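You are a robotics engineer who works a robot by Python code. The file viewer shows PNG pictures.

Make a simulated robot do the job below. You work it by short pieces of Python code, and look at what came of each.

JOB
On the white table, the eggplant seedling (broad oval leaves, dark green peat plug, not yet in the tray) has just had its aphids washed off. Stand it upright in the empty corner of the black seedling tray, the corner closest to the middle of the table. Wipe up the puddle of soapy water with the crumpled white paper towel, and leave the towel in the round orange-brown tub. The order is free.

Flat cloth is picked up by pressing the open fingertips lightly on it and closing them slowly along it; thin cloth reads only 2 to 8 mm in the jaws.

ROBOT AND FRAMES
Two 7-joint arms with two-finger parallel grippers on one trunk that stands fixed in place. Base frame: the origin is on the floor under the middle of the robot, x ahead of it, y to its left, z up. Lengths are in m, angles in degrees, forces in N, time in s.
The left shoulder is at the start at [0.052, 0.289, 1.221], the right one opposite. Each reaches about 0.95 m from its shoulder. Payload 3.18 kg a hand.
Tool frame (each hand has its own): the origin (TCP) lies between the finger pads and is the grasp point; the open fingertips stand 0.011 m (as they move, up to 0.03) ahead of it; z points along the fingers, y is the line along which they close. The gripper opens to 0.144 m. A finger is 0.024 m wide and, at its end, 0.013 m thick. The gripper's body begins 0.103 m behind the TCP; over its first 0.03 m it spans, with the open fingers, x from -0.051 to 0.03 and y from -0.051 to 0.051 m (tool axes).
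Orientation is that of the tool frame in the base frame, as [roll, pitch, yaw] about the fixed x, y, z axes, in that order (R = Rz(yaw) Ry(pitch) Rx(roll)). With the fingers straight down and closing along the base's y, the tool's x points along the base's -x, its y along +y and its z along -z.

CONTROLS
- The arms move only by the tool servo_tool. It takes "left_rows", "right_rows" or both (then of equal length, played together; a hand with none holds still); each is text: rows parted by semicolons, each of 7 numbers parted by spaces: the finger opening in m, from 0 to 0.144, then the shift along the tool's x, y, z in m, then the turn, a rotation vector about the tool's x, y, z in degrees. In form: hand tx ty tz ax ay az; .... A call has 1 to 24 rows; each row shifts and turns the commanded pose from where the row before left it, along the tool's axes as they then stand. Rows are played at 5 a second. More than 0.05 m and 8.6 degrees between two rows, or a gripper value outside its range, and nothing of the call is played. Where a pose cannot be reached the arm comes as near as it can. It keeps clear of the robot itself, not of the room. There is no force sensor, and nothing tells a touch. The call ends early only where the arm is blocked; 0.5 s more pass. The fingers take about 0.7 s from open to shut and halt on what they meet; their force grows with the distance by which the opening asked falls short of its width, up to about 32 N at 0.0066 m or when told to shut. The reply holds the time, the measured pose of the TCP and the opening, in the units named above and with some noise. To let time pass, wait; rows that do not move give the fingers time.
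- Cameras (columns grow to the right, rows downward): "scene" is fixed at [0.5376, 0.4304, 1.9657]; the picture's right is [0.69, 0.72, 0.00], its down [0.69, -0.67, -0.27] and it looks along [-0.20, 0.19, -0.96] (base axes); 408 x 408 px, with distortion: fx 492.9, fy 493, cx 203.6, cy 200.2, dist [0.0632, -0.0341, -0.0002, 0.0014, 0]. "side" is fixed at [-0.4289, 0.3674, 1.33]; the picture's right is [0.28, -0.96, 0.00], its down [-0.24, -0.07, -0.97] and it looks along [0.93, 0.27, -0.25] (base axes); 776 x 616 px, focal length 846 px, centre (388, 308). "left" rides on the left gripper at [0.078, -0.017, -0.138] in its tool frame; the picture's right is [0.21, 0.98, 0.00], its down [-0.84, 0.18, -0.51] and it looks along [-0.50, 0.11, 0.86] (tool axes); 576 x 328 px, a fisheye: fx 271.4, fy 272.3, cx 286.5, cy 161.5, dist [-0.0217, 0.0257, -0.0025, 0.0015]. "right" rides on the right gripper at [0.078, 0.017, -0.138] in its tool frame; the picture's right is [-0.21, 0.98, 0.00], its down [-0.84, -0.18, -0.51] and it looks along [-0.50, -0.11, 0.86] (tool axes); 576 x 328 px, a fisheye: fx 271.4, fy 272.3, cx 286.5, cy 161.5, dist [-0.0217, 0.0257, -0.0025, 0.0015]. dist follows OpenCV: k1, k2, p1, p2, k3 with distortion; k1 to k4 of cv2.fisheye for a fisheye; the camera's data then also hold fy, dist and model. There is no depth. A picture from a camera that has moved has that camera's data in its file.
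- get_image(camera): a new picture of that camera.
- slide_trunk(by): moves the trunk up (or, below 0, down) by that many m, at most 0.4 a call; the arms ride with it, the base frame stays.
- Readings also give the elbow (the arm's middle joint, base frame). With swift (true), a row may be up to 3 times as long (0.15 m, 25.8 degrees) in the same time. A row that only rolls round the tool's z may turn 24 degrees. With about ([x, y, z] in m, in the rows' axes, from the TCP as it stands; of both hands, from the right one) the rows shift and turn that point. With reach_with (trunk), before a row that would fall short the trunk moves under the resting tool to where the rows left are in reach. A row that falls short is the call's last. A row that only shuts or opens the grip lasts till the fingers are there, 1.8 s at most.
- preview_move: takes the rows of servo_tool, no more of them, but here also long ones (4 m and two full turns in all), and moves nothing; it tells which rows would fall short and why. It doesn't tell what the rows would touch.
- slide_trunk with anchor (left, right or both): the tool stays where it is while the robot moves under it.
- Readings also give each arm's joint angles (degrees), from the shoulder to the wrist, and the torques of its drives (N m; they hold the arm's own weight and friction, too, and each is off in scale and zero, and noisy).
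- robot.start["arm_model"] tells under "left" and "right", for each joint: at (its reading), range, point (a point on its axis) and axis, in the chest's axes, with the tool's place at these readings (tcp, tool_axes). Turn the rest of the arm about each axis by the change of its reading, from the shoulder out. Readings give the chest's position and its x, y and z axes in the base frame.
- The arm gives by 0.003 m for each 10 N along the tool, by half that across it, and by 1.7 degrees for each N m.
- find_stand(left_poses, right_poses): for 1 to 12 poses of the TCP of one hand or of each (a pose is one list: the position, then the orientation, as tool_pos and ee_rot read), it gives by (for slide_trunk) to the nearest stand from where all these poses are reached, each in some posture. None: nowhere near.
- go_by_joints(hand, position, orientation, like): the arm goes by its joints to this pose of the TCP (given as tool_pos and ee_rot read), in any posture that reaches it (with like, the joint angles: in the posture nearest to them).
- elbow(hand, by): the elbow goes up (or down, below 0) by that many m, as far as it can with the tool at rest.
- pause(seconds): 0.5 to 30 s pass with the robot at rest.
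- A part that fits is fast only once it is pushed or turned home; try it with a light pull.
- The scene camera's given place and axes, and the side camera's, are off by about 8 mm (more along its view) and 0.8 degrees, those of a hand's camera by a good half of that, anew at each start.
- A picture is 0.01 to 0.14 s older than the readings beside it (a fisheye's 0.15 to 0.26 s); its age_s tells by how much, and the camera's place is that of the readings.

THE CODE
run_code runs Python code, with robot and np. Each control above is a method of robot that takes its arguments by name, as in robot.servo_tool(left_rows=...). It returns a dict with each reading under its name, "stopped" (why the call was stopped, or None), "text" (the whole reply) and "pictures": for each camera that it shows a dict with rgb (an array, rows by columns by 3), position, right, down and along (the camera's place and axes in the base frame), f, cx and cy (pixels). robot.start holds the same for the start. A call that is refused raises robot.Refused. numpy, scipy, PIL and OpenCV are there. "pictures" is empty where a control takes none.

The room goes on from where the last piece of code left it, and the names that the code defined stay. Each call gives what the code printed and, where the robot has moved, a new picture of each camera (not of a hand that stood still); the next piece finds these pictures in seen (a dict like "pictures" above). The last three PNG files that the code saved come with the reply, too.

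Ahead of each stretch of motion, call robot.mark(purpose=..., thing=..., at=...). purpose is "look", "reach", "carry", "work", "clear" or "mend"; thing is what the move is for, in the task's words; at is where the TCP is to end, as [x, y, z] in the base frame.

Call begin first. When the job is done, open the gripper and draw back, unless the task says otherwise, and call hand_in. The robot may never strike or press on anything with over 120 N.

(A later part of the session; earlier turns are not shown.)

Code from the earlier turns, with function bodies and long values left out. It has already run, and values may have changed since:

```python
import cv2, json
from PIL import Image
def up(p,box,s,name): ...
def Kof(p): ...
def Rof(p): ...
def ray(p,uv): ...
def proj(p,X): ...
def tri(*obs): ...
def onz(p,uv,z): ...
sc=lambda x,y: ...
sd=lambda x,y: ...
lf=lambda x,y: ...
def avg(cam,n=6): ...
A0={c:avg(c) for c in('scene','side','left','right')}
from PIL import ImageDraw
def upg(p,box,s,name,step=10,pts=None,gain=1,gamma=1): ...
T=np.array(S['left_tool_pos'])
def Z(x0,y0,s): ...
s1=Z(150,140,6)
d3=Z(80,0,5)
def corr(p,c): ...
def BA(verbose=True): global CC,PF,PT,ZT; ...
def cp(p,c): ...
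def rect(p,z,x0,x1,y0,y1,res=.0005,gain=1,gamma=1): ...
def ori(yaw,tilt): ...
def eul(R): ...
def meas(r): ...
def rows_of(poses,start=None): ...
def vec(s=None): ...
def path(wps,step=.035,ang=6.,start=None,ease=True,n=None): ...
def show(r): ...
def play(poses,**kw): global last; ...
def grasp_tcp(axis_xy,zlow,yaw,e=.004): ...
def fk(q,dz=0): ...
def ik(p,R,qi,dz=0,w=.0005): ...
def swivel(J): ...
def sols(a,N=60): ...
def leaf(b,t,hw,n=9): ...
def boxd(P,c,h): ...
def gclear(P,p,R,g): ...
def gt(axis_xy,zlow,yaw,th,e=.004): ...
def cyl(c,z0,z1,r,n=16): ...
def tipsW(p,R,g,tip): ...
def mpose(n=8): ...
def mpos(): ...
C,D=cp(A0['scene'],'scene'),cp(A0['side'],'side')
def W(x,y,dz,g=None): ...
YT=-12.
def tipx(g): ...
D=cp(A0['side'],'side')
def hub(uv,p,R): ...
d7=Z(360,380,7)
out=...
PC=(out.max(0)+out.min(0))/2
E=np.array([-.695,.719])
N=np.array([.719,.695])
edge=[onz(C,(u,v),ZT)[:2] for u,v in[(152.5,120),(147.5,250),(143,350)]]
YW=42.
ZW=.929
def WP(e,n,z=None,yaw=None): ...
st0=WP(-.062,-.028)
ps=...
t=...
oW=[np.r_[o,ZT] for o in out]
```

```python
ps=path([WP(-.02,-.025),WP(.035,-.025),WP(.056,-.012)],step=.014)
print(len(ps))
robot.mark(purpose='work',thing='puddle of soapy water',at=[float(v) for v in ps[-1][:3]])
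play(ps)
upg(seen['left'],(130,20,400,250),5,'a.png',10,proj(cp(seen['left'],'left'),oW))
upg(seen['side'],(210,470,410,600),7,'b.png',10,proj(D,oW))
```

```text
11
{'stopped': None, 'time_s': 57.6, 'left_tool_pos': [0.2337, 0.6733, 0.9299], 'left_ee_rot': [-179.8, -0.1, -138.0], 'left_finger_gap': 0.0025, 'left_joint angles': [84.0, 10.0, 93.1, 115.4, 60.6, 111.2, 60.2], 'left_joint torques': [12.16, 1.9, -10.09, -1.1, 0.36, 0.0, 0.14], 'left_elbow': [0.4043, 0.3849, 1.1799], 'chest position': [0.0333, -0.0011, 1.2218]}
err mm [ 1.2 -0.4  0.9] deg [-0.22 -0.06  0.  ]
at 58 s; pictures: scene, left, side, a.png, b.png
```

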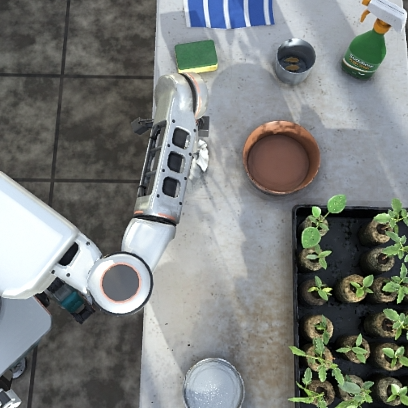

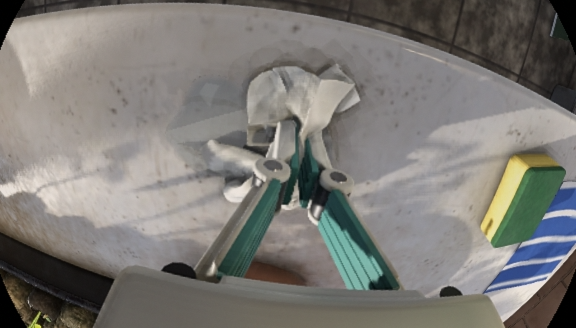

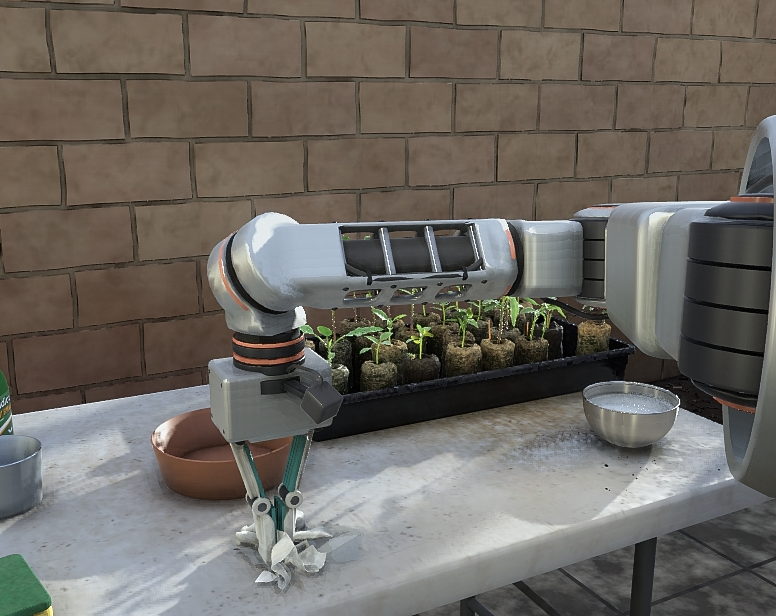

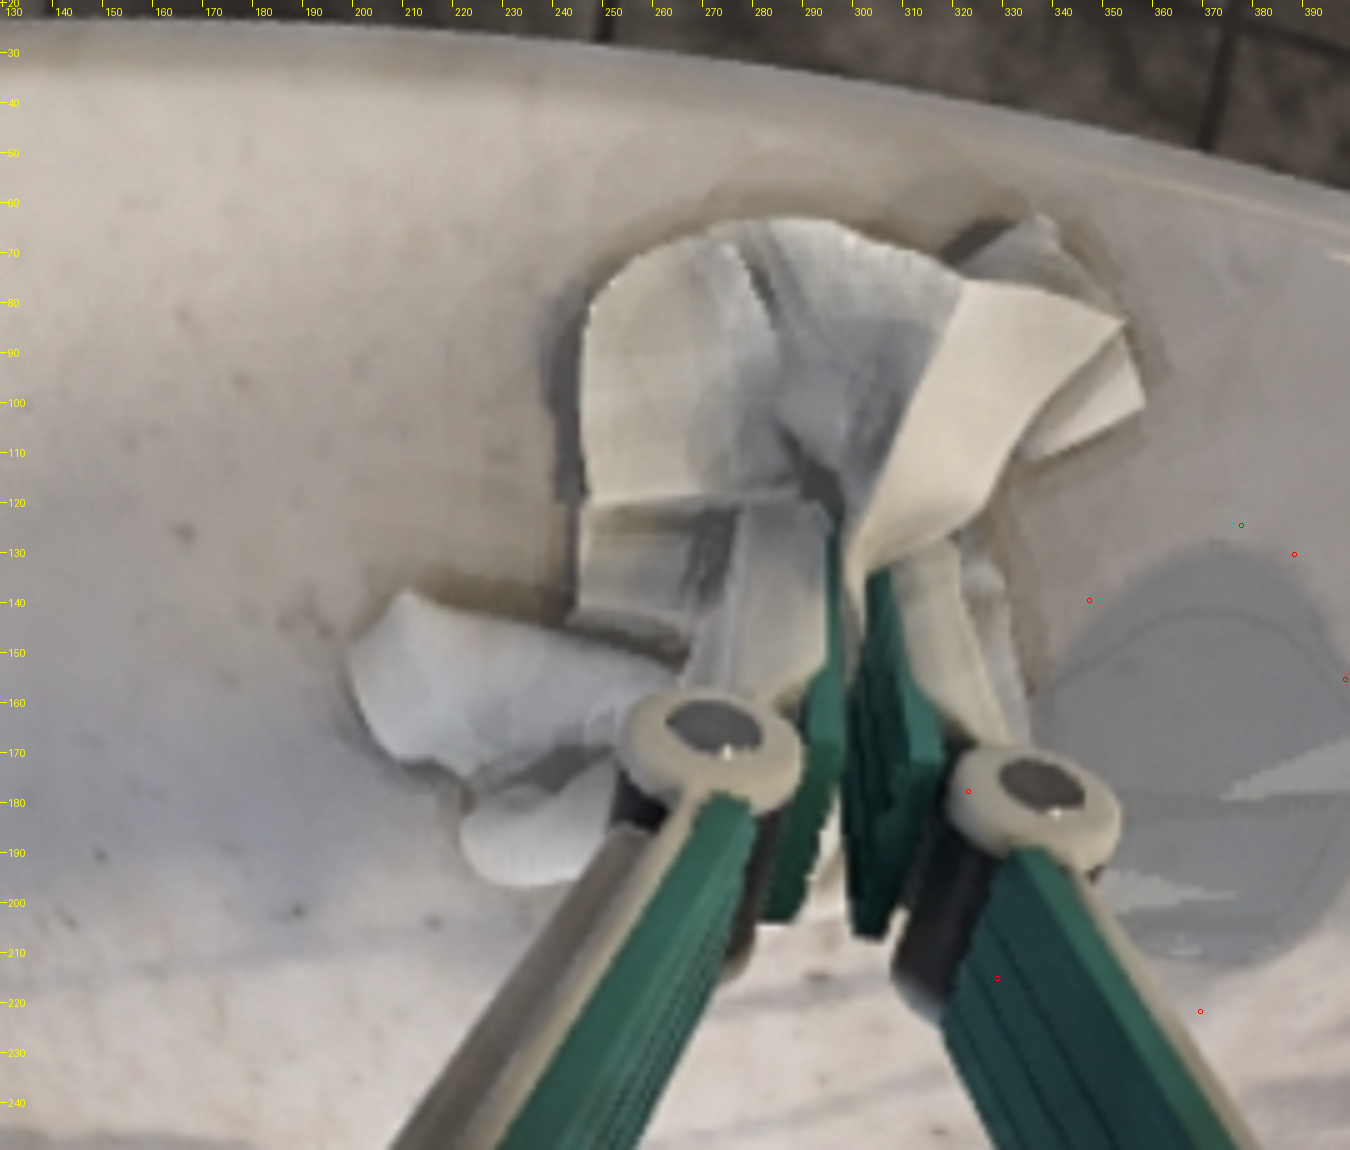

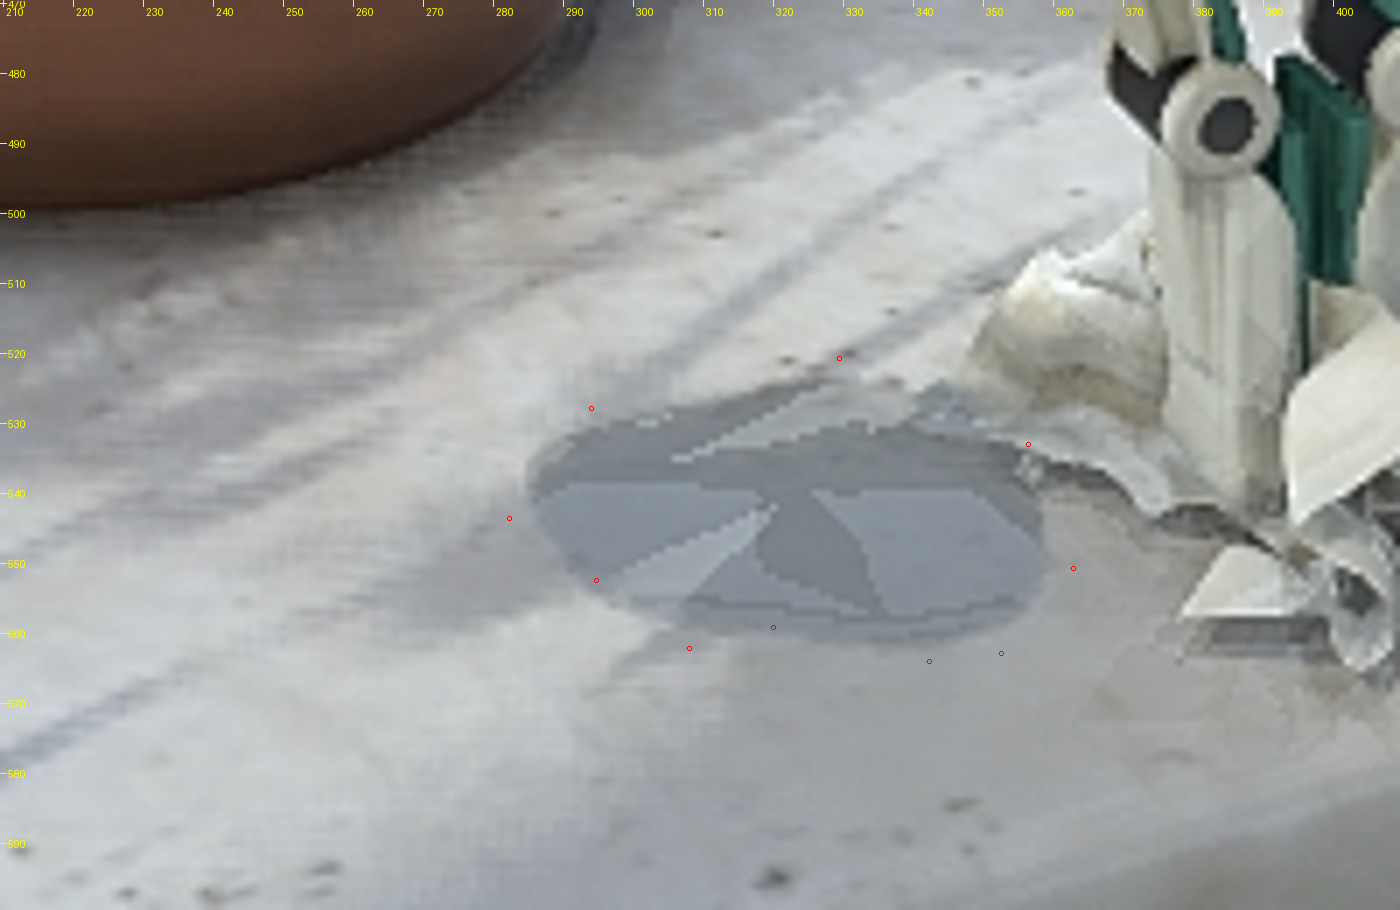

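```python
upg(seen['left'],(130,20,400,250),5,'a.png',10,proj(cp(seen['left'],'left'),oW))
upg(seen['side'],(210,470,410,600),7,'b.png',10,proj(D,oW))
```

```text
at 58 s; pictures: a.png, b.png
```

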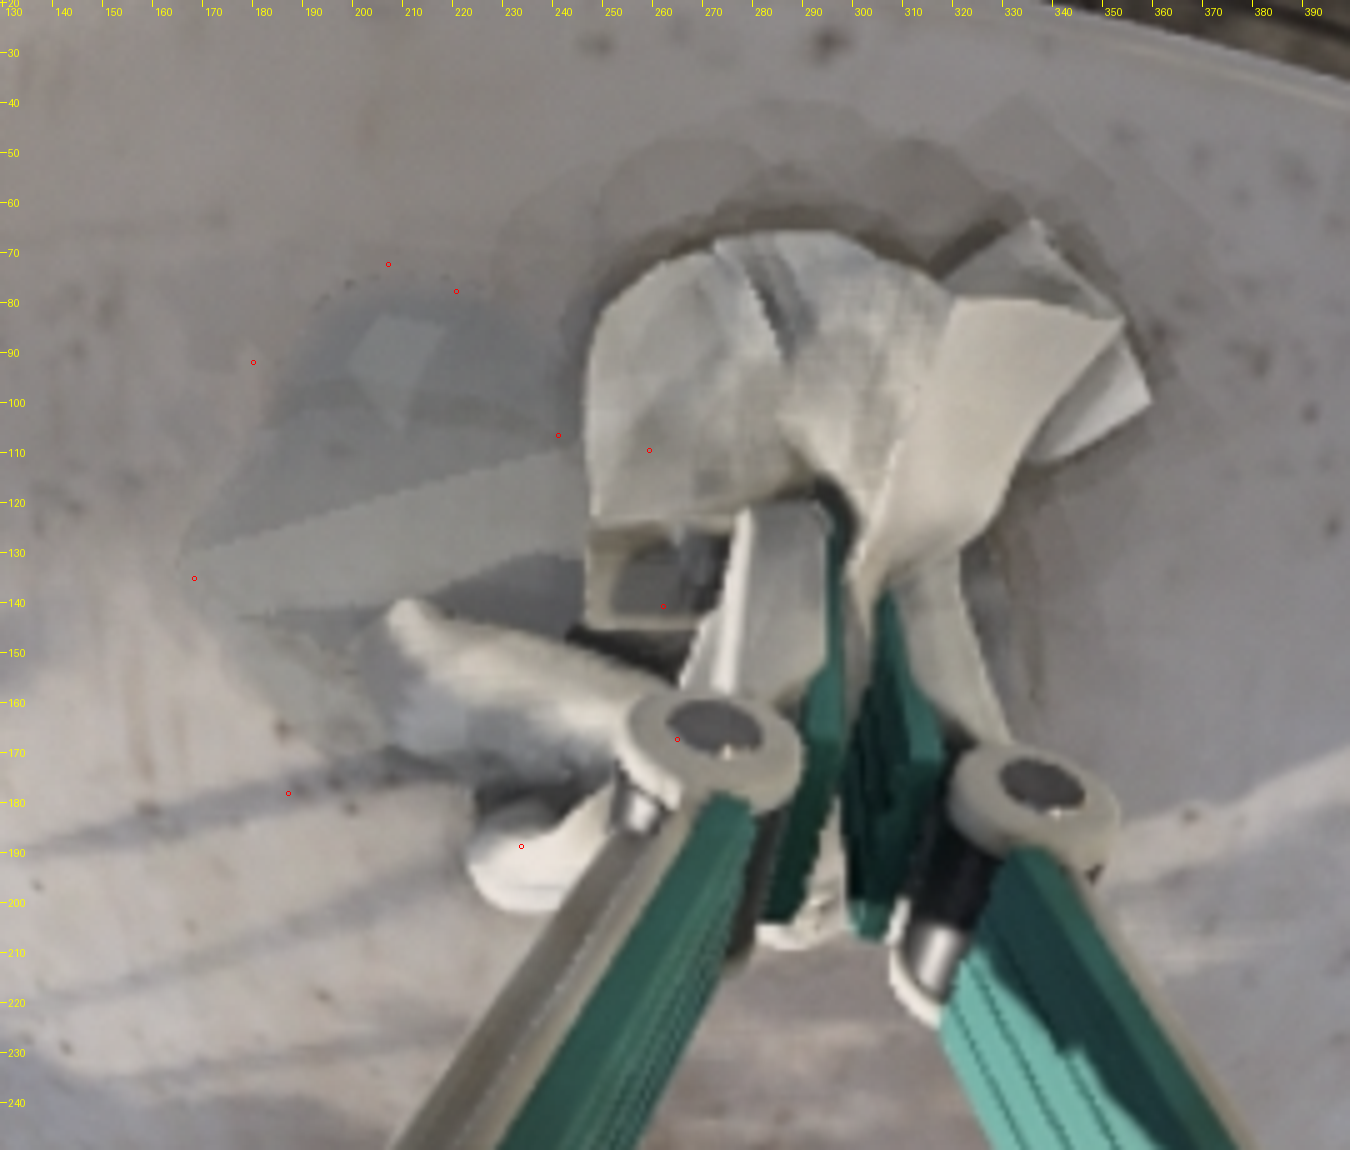

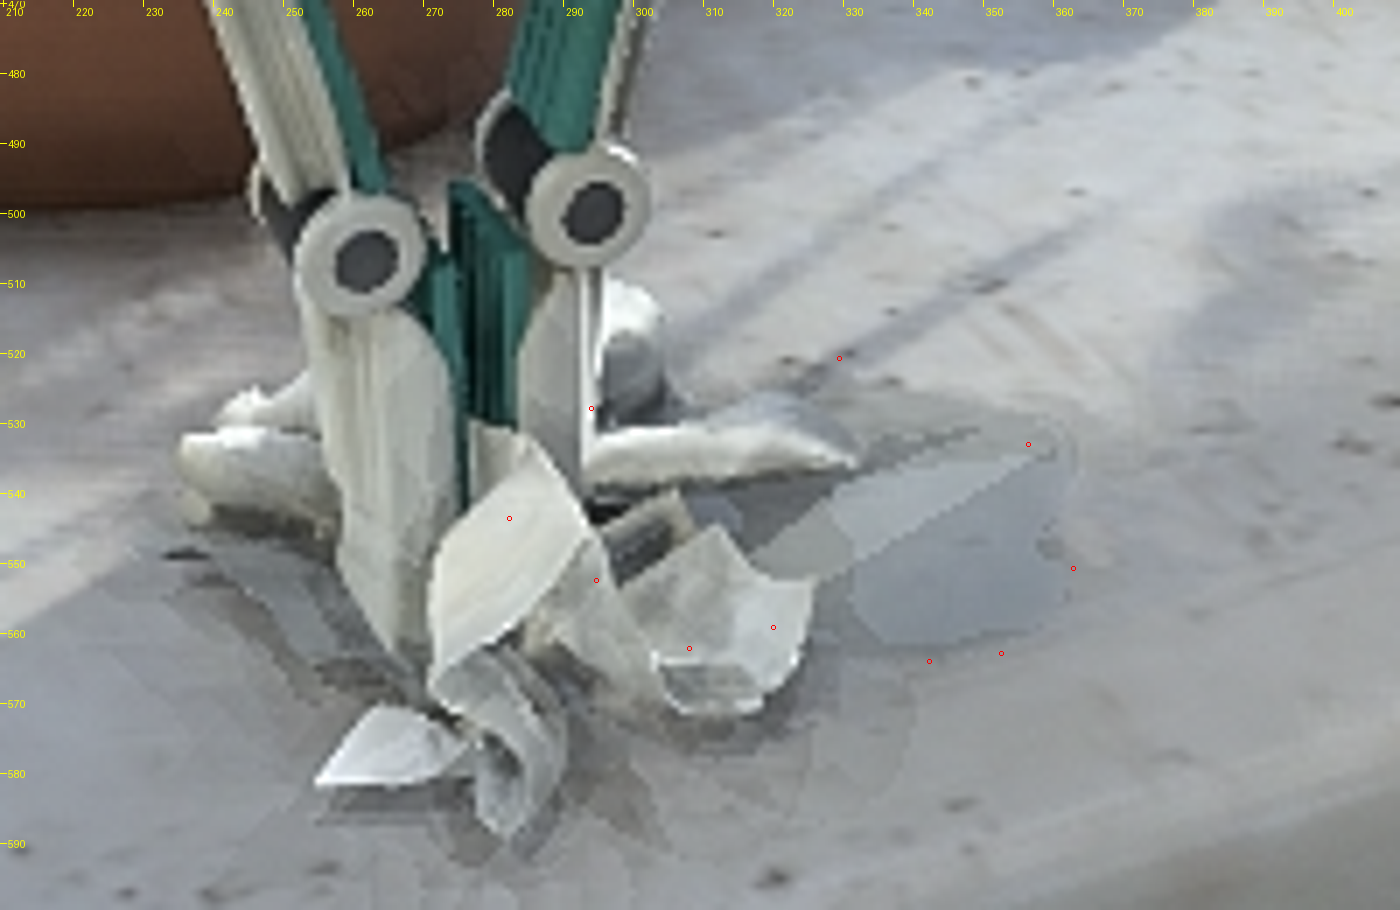

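```python
ps=path([WP(.05,.002),WP(.02,.004),WP(-.04,.002),WP(-.068,.004)],step=.013)
print(len(ps))
robot.mark(purpose='work',thing='puddle of soapy water',at=[float(v) for v in ps[-1][:3]])
r=play(ps);print(r['pictures'].keys())
```

```text
13
{'stopped': None, 'time_s': 60.7, 'left_tool_pos': [0.3307, 0.5958, 0.9299], 'left_ee_rot': [-179.9, 0.0, -138.0], 'left_finger_gap': 0.0025, 'left_joint angles': [82.2, -8.0, 89.6, 117.8, 60.3, 114.1, 74.8], 'left_joint torques': [15.33, -0.33, -8.34, -1.49, 0.3, 0.42, 0.14], 'left_elbow': [0.4155, 0.2669, 1.1655], 'chest position': [0.0328, -0.0013, 1.219]}
err mm [0.5 0.1 0.9] deg [-0.07 -0.07  0.  ]
dict_keys([])
at 61 s; pictures: scene, left, side
```

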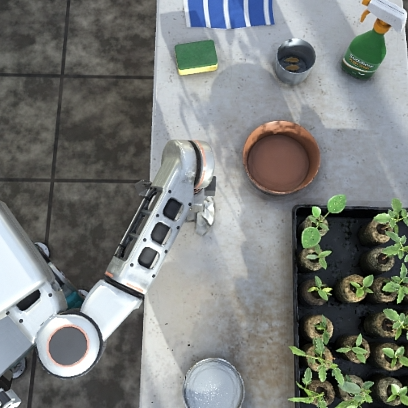

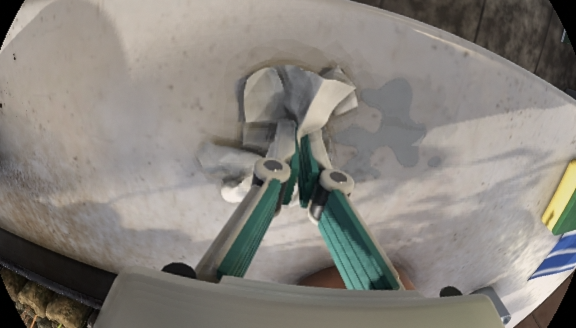

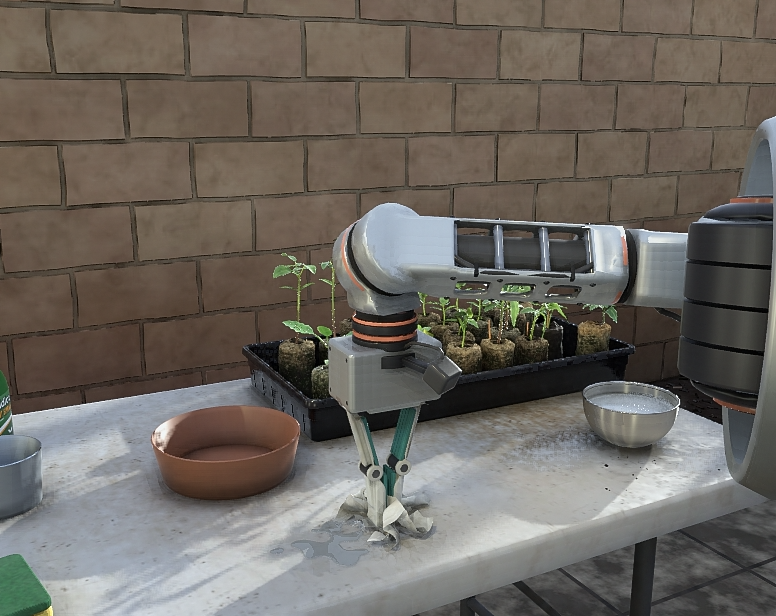

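```python
def enh(p,box,s,name,lo,hi,pts=None):
    q=dict(p);q['rgb']=np.clip((p['rgb'].astype(float)-lo)/(hi-lo)*255,0,255).astype(np.uint8);upg(q,box,s,name,10,pts)
enh(seen['left'],(250,30,500,250),5,'a.png',80,210,proj(cp(seen['left'],'left'),oW))
enh(seen['side'],(230,480,430,600),7,'b.png',100,220,proj(D,oW))
```

```text
at 61 s; pictures: a.png, b.png
```

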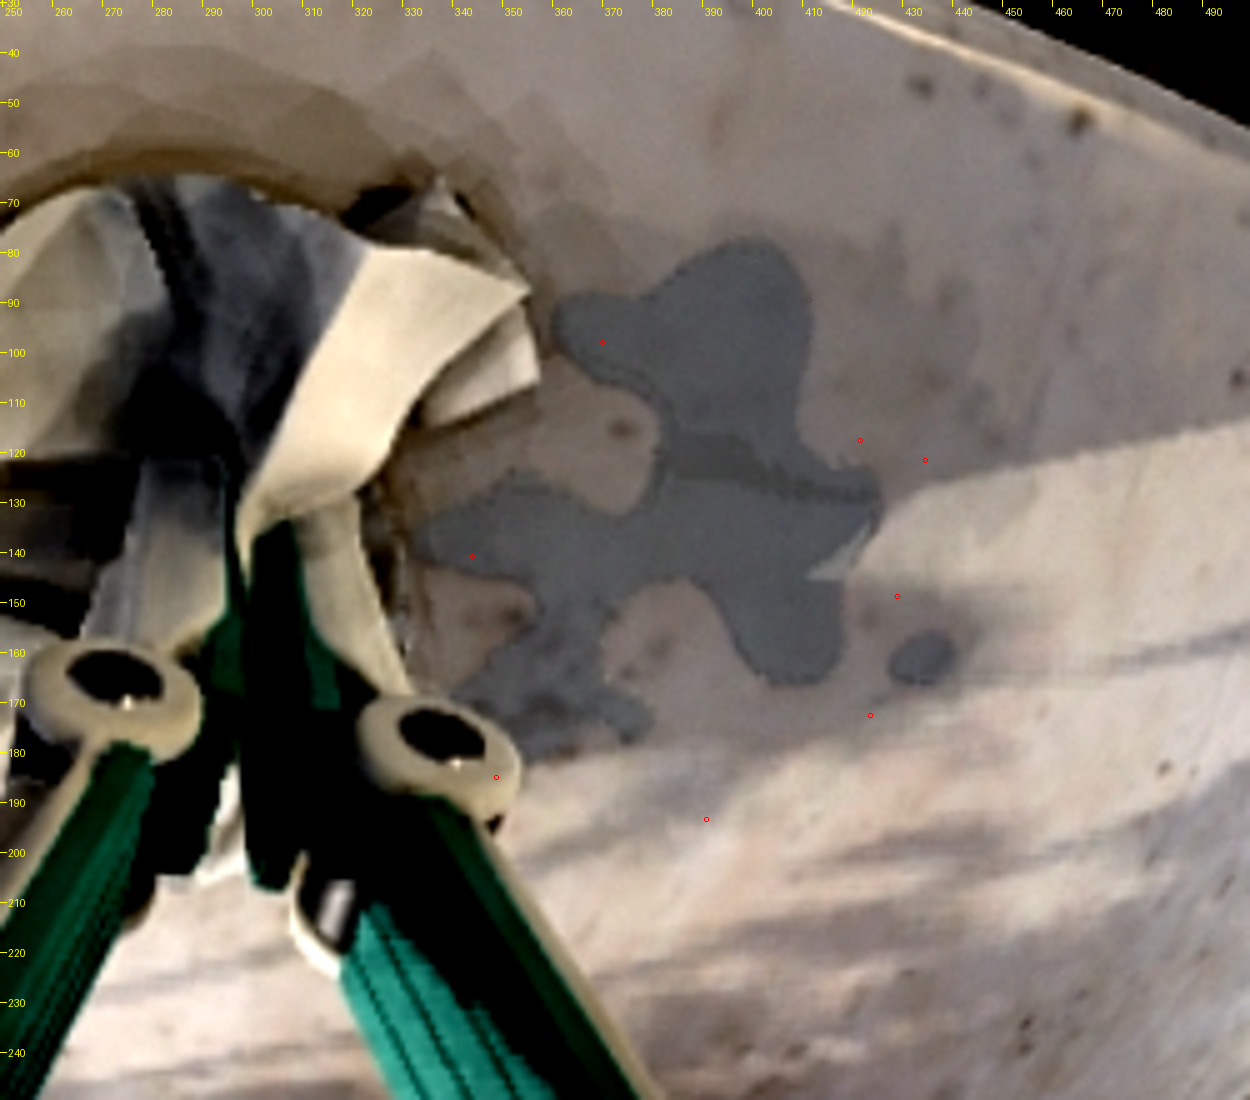

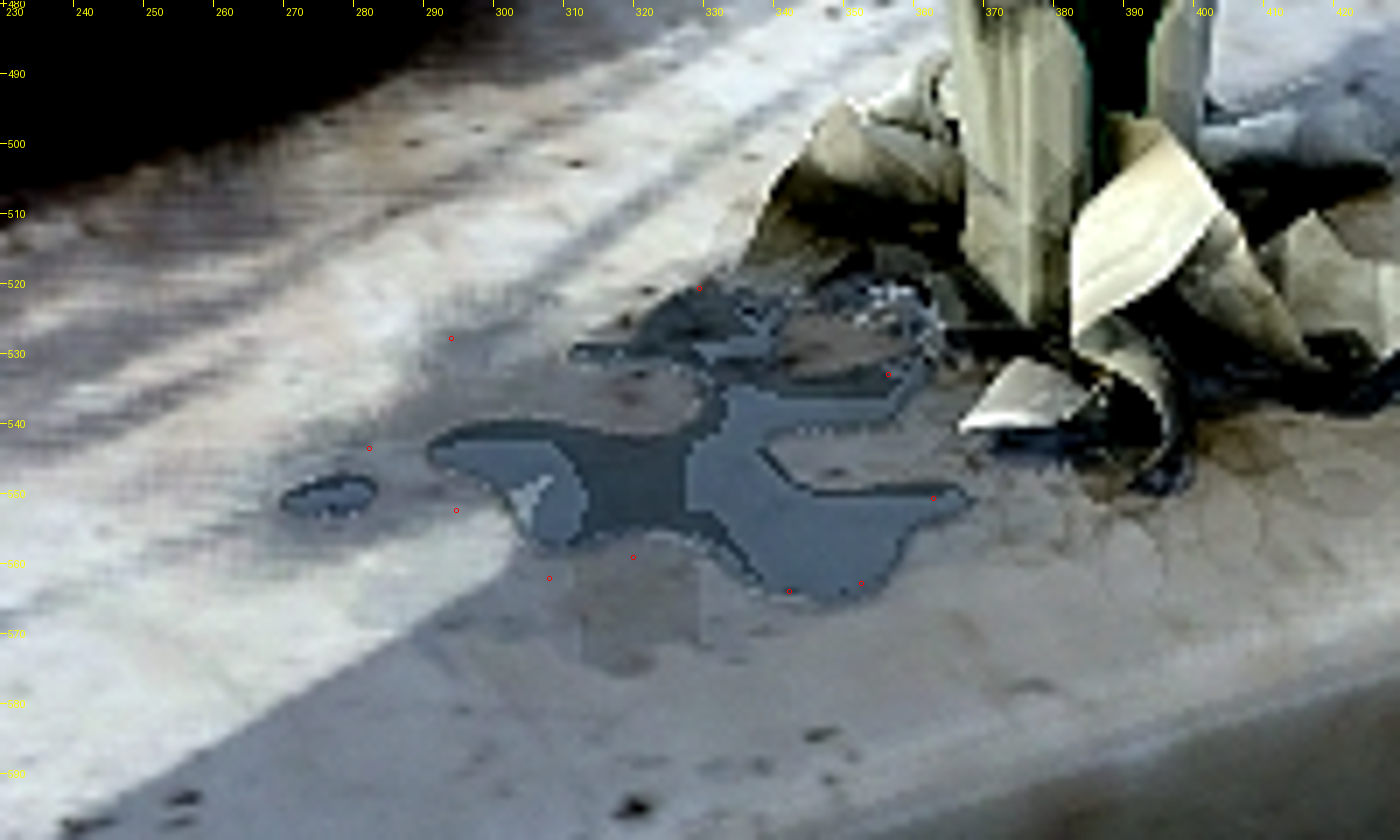

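```python
def rEN(p,res=.00035,lo=70,hi=220,ee=.13,n0=-.1,n1=.09):
    es=np.arange(ee,-ee,-res);ns=np.arange(n1,n0,-res);Nn,Ee=np.meshgrid(ns,es,indexing='ij')
    P=np.concatenate([PC+Ee[...,None]*E+Nn[...,None]*N,np.full(Ee.shape+(1,),ZT)],-1)
    uv=proj(p,P.reshape(-1,3)).reshape(*Ee.shape,2).astype(np.float32)
    a=np.clip((p['rgb'].astype(float)-lo)/(hi-lo)*255,0,255).astype(np.uint8)
    im=Image.fromarray(cv2.remap(a,uv[...,0],uv[...,1],cv2.INTER_CUBIC));d=ImageDraw.Draw(im)
    for e in np.arange(-.12,.121,.04):
        for n in np.arange(-.08,.081,.04):
            u,v=(ee-e)/res,(n1-n)/res;d.line([u-3,v,u+3,v],fill=(255,0,0));d.line([u,v-3,u,v+3],fill=(255,0,0));d.text((u+3,v+2),'%d,%d'%(round(e*1000),round(n*1000)),fill=(255,255,0))
    return im
def wetmap(name='a.png',P=None):
    P=P or seen
    a=rEN(cp(P['left'],'left'),lo=60,hi=200);b=rEN(cp(P['side'],'side'),lo=90,hi=220)
    im=Image.new('RGB',(a.width*2,a.height));im.paste(a,(0,0));im.paste(b,(a.width,0));im.save(name)
wetmap()
```

```text
at 61 s; pictures: a.png
```

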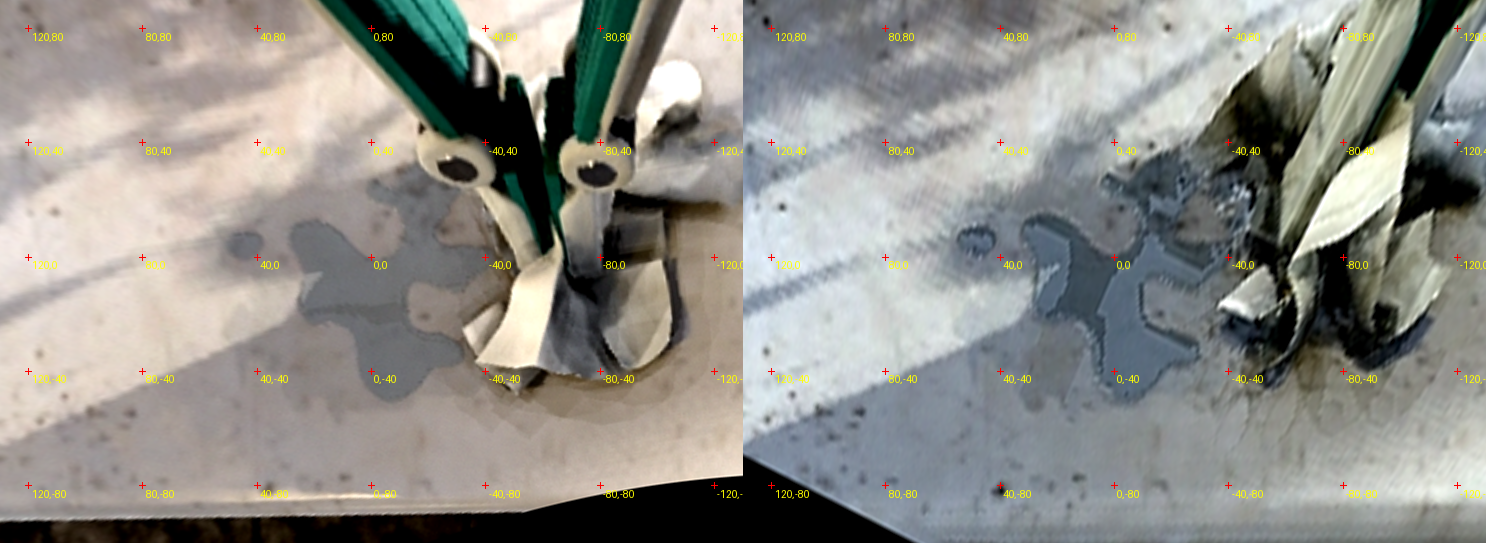

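```python
ZW=.928
ps=path([WP(-.04,-.022),WP(-.005,-.037),WP(.024,-.024),WP(.042,0),WP(.022,.012),WP(-.02,.016),WP(-.066,.008)],n=24,ease=False)
print(np.linalg.norm(np.diff(ps[:,:3],axis=0),axis=1).mean())
robot.mark(purpose='work',thing='puddle of soapy water',at=[float(v) for v in ps[-1][:3]])
r=play(ps)
```

```text
0.01044810026007606
{'stopped': None, 'time_s': 65.9, 'left_tool_pos': [0.3301, 0.6019, 0.93], 'left_ee_rot': [179.9, 0.1, -137.9], 'left_finger_gap': 0.0025, 'left_joint angles': [81.3, -7.3, 89.5, 116.9, 60.8, 114.4, 75.0], 'left_joint torques': [15.25, -0.34, -7.9, -1.0, 0.09, 0.62, 0.14], 'left_elbow': [0.4129, 0.2756, 1.1652], 'chest position': [0.0312, -0.0001, 1.2222]}
err mm [-1.6  2.   2. ] deg [ 0.14 -0.01  0.1 ]
at 66 s; pictures: scene, left, side
```

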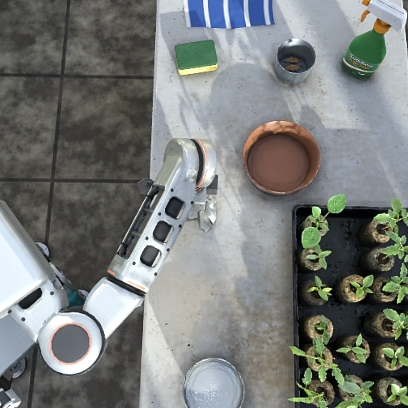

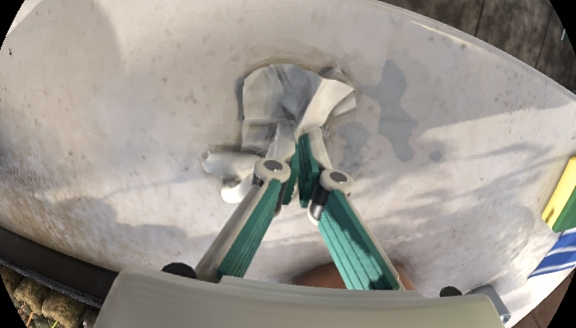

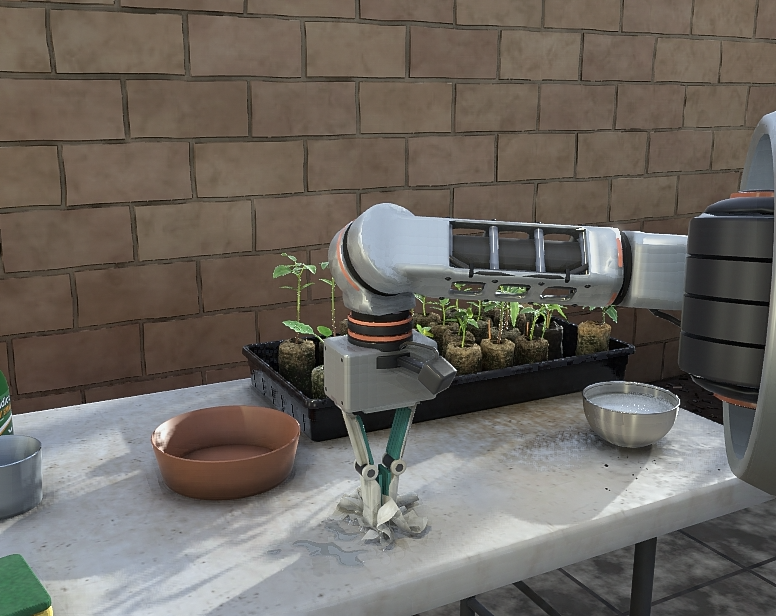

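```python
wetmap()
```

```text
at 66 s; pictures: a.png
```

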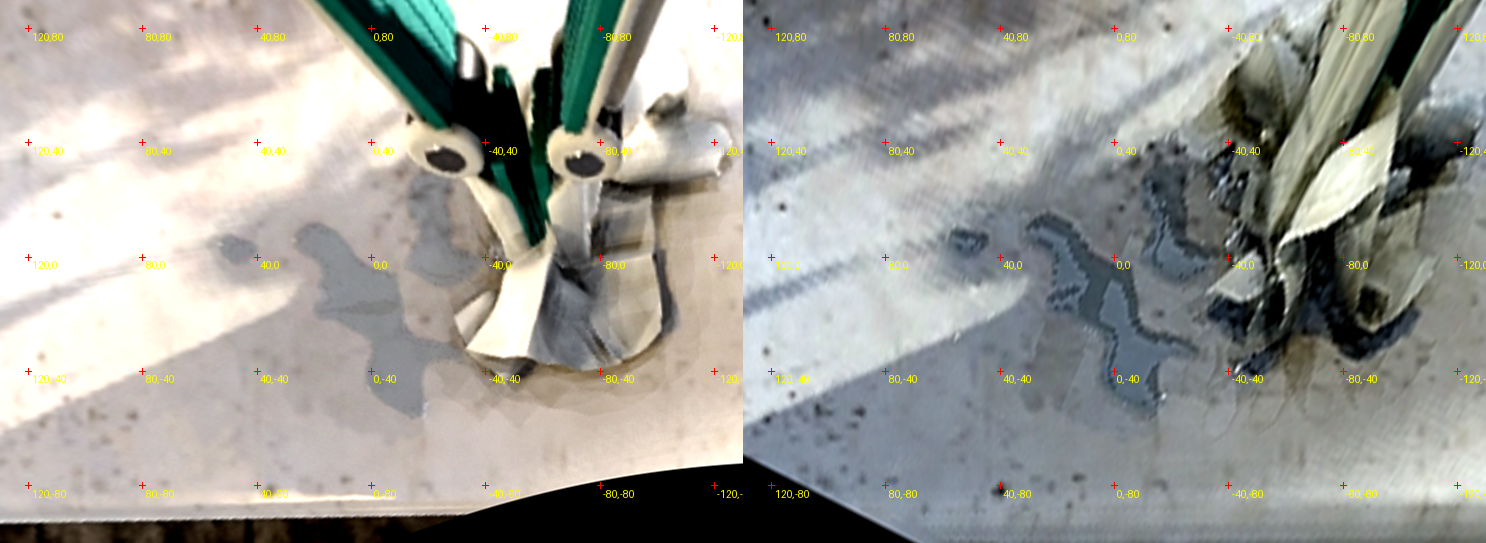

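```python
upg(seen['left'],(190,40,450,230),5.5,'a.png',10)
upg(seen['side'],(260,460,450,580),7.5,'b.png',10)
upg(seen['scene'],(175,160,245,245),10,'c.png',10)
B1=dict(seen)
```

```text
at 66 s; pictures: a.png, b.png, c.png
```

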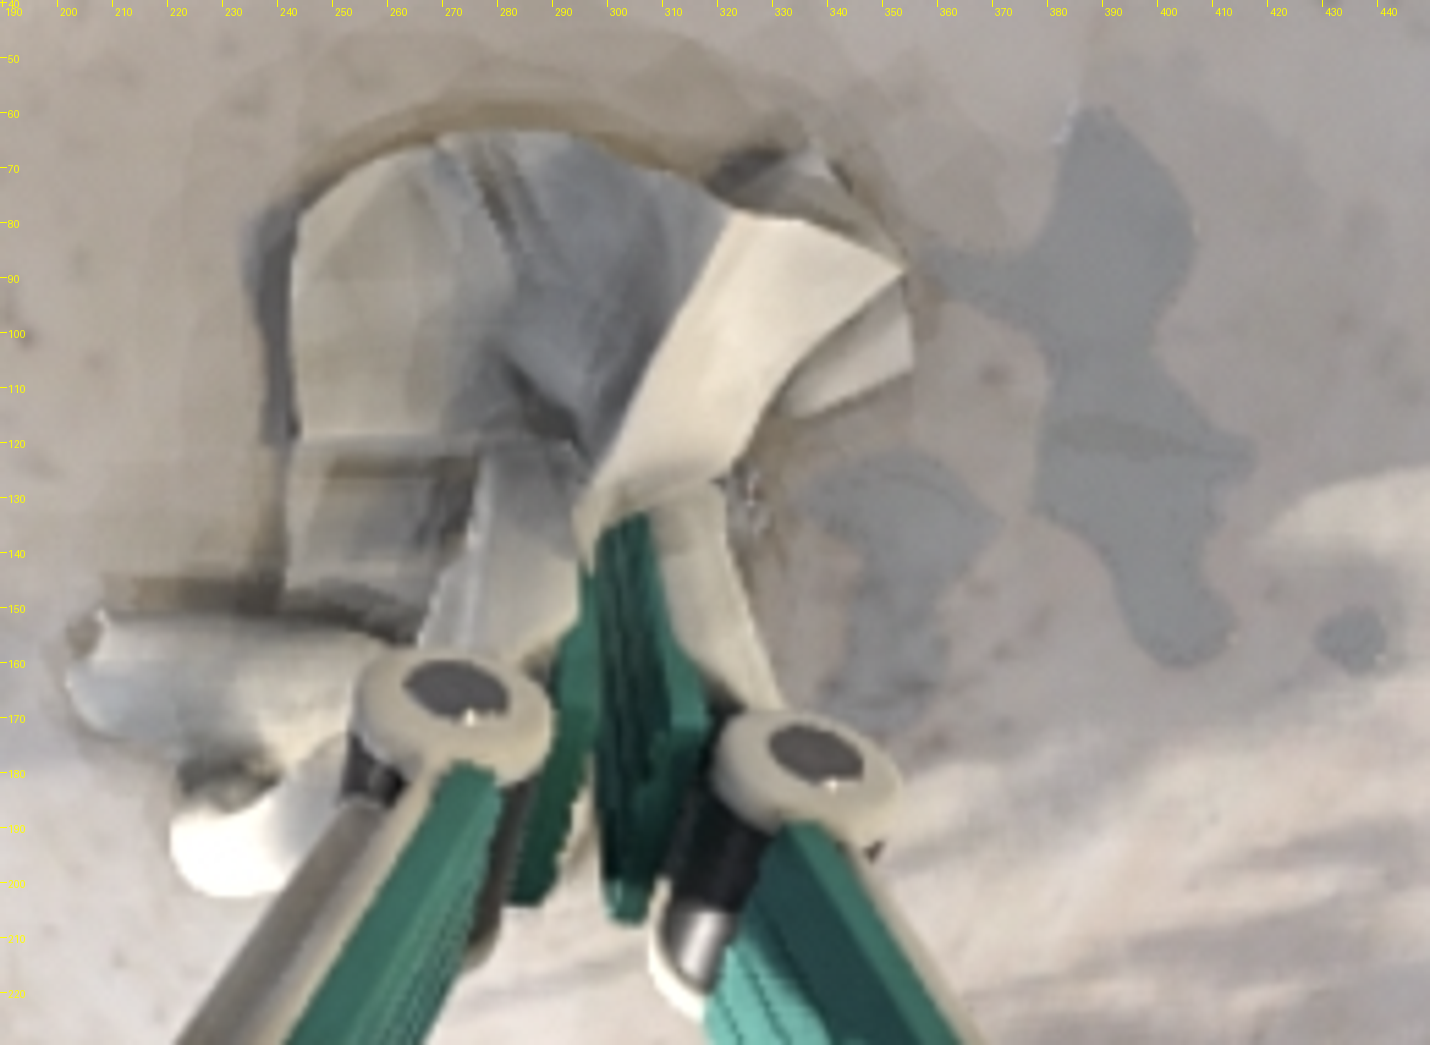

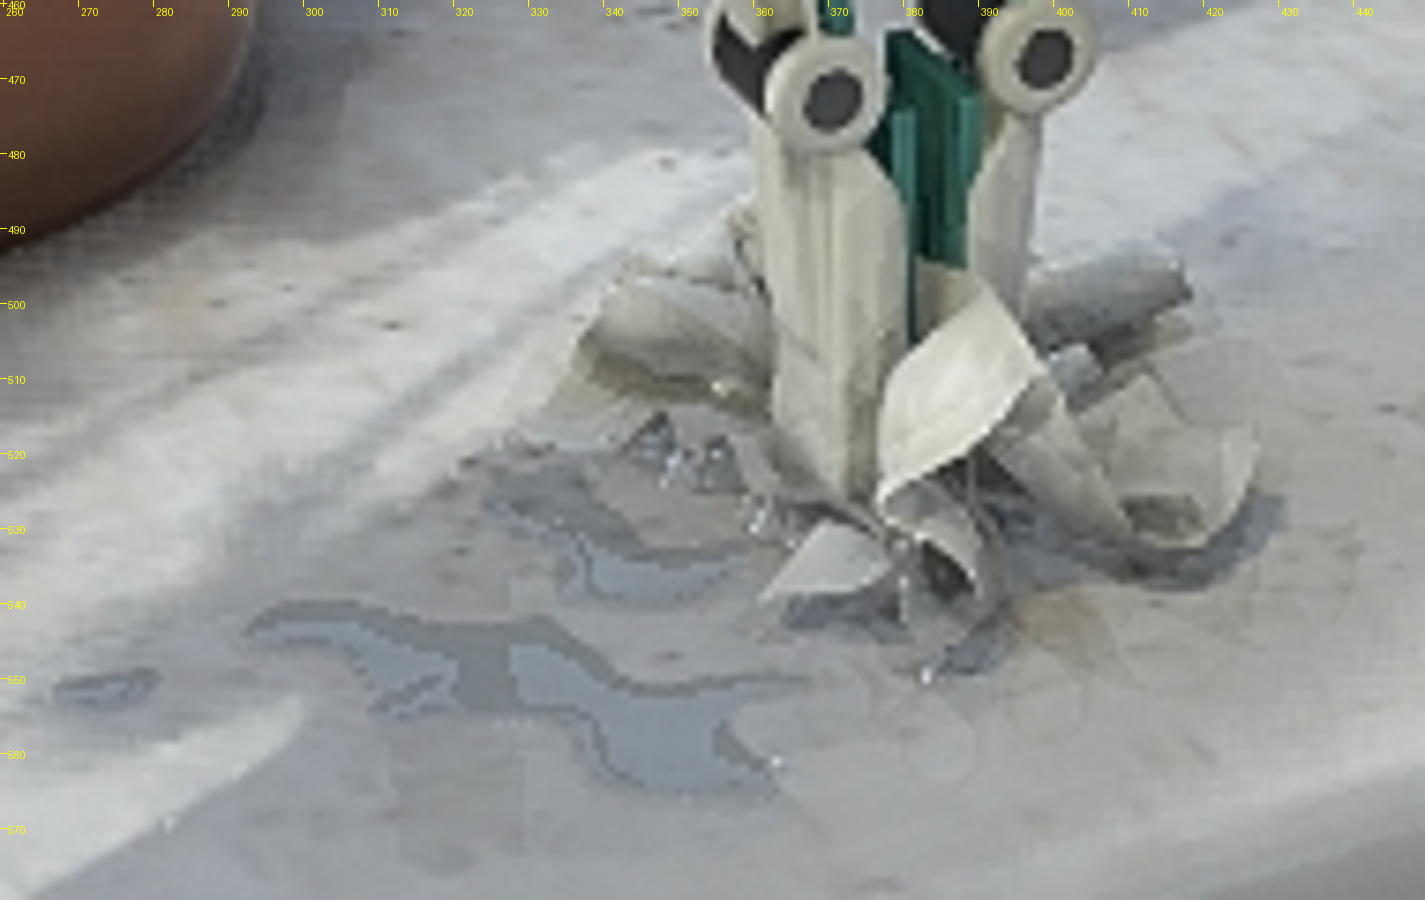

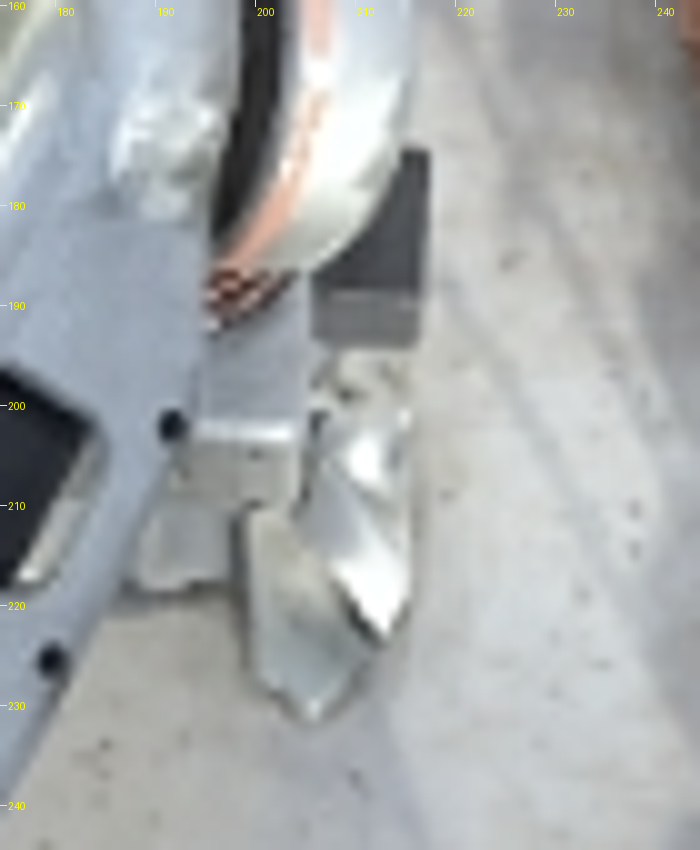

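```python
ZW=.929
ps=path([WP(-.026,.012),WP(-.022,-.015),WP(-.012,-.04),WP(.004,-.024),WP(.022,-.004),WP(.05,-.002),WP(.088,-.004)],n=24,ease=False)
robot.mark(purpose='work',thing='puddle of soapy water',at=[float(v) for v in ps[-1][:3]])
r=play(ps)
```

```text
{'stopped': None, 'time_s': 71.2, 'left_tool_pos': [0.2179, 0.7018, 0.9296], 'left_ee_rot': [-179.7, 0.2, -138.1], 'left_finger_gap': 0.0025, 'left_joint angles': [83.9, 15.4, 93.6, 111.3, 60.9, 111.0, 59.0], 'left_joint torques': [11.27, 2.61, -9.34, -0.83, -0.05, -0.34, 0.11], 'left_elbow': [0.3906, 0.4146, 1.1797], 'chest position': [0.0321, -0.0011, 1.2235]}
err mm [ 1.9 -0.5  0.6] deg [-0.09 -0.35 -0.1 ]
at 71 s; pictures: scene, left, side
```

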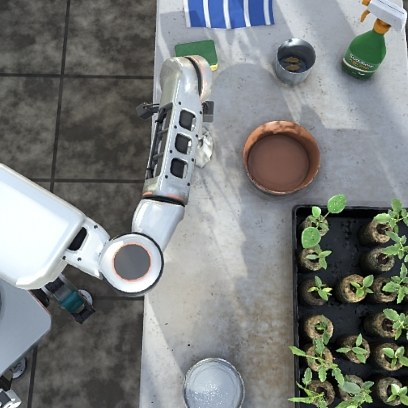

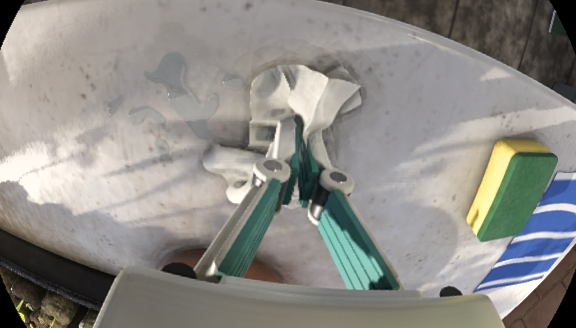

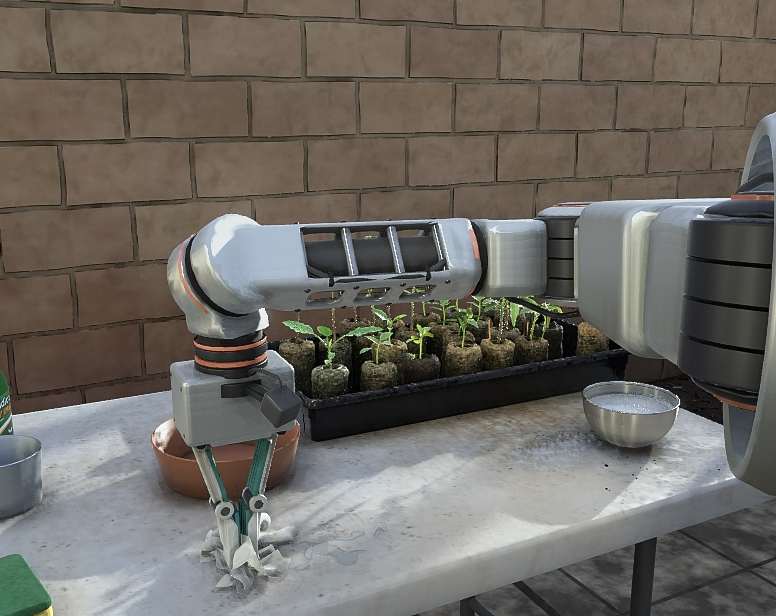

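```python
wetmap()
```

```text
at 71 s; pictures: a.png
```

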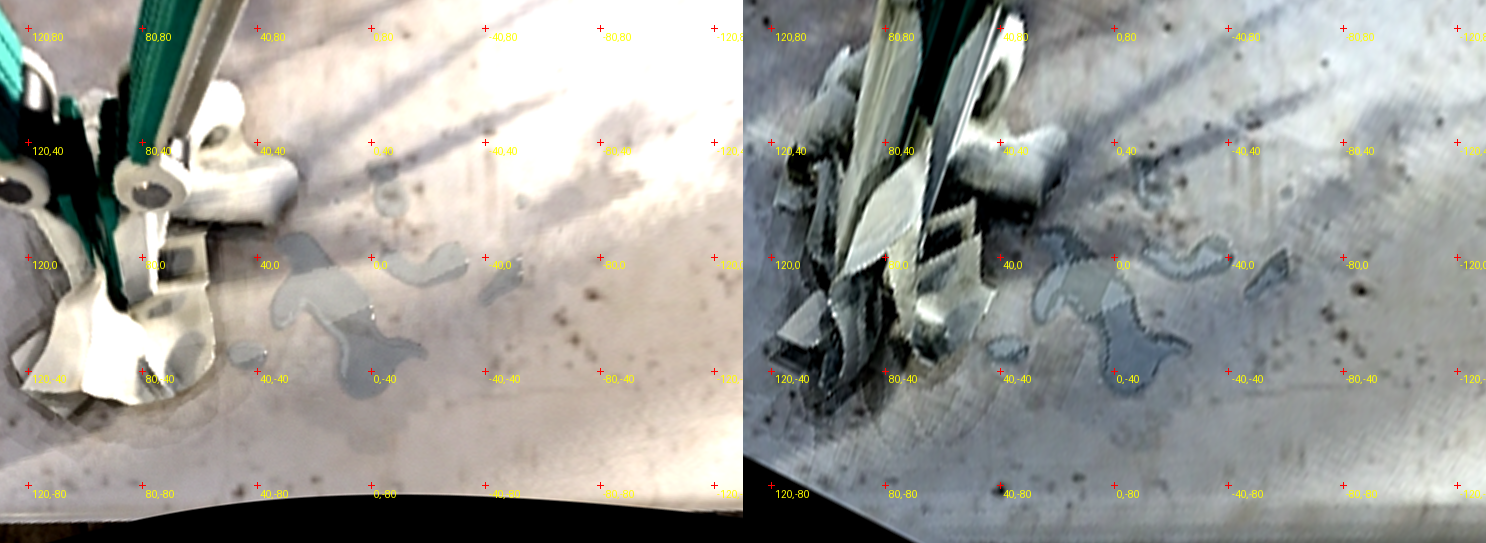

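```python
upg(seen['left'],(120,40,380,230),5.5,'a.png',10)
upg(seen['side'],(185,490,385,610),7,'b.png',10)
upg(seen['scene'],(175,115,245,200),10,'c.png',10)
B2=dict(seen)
```

```text
at 71 s; pictures: a.png, b.png, c.png
```

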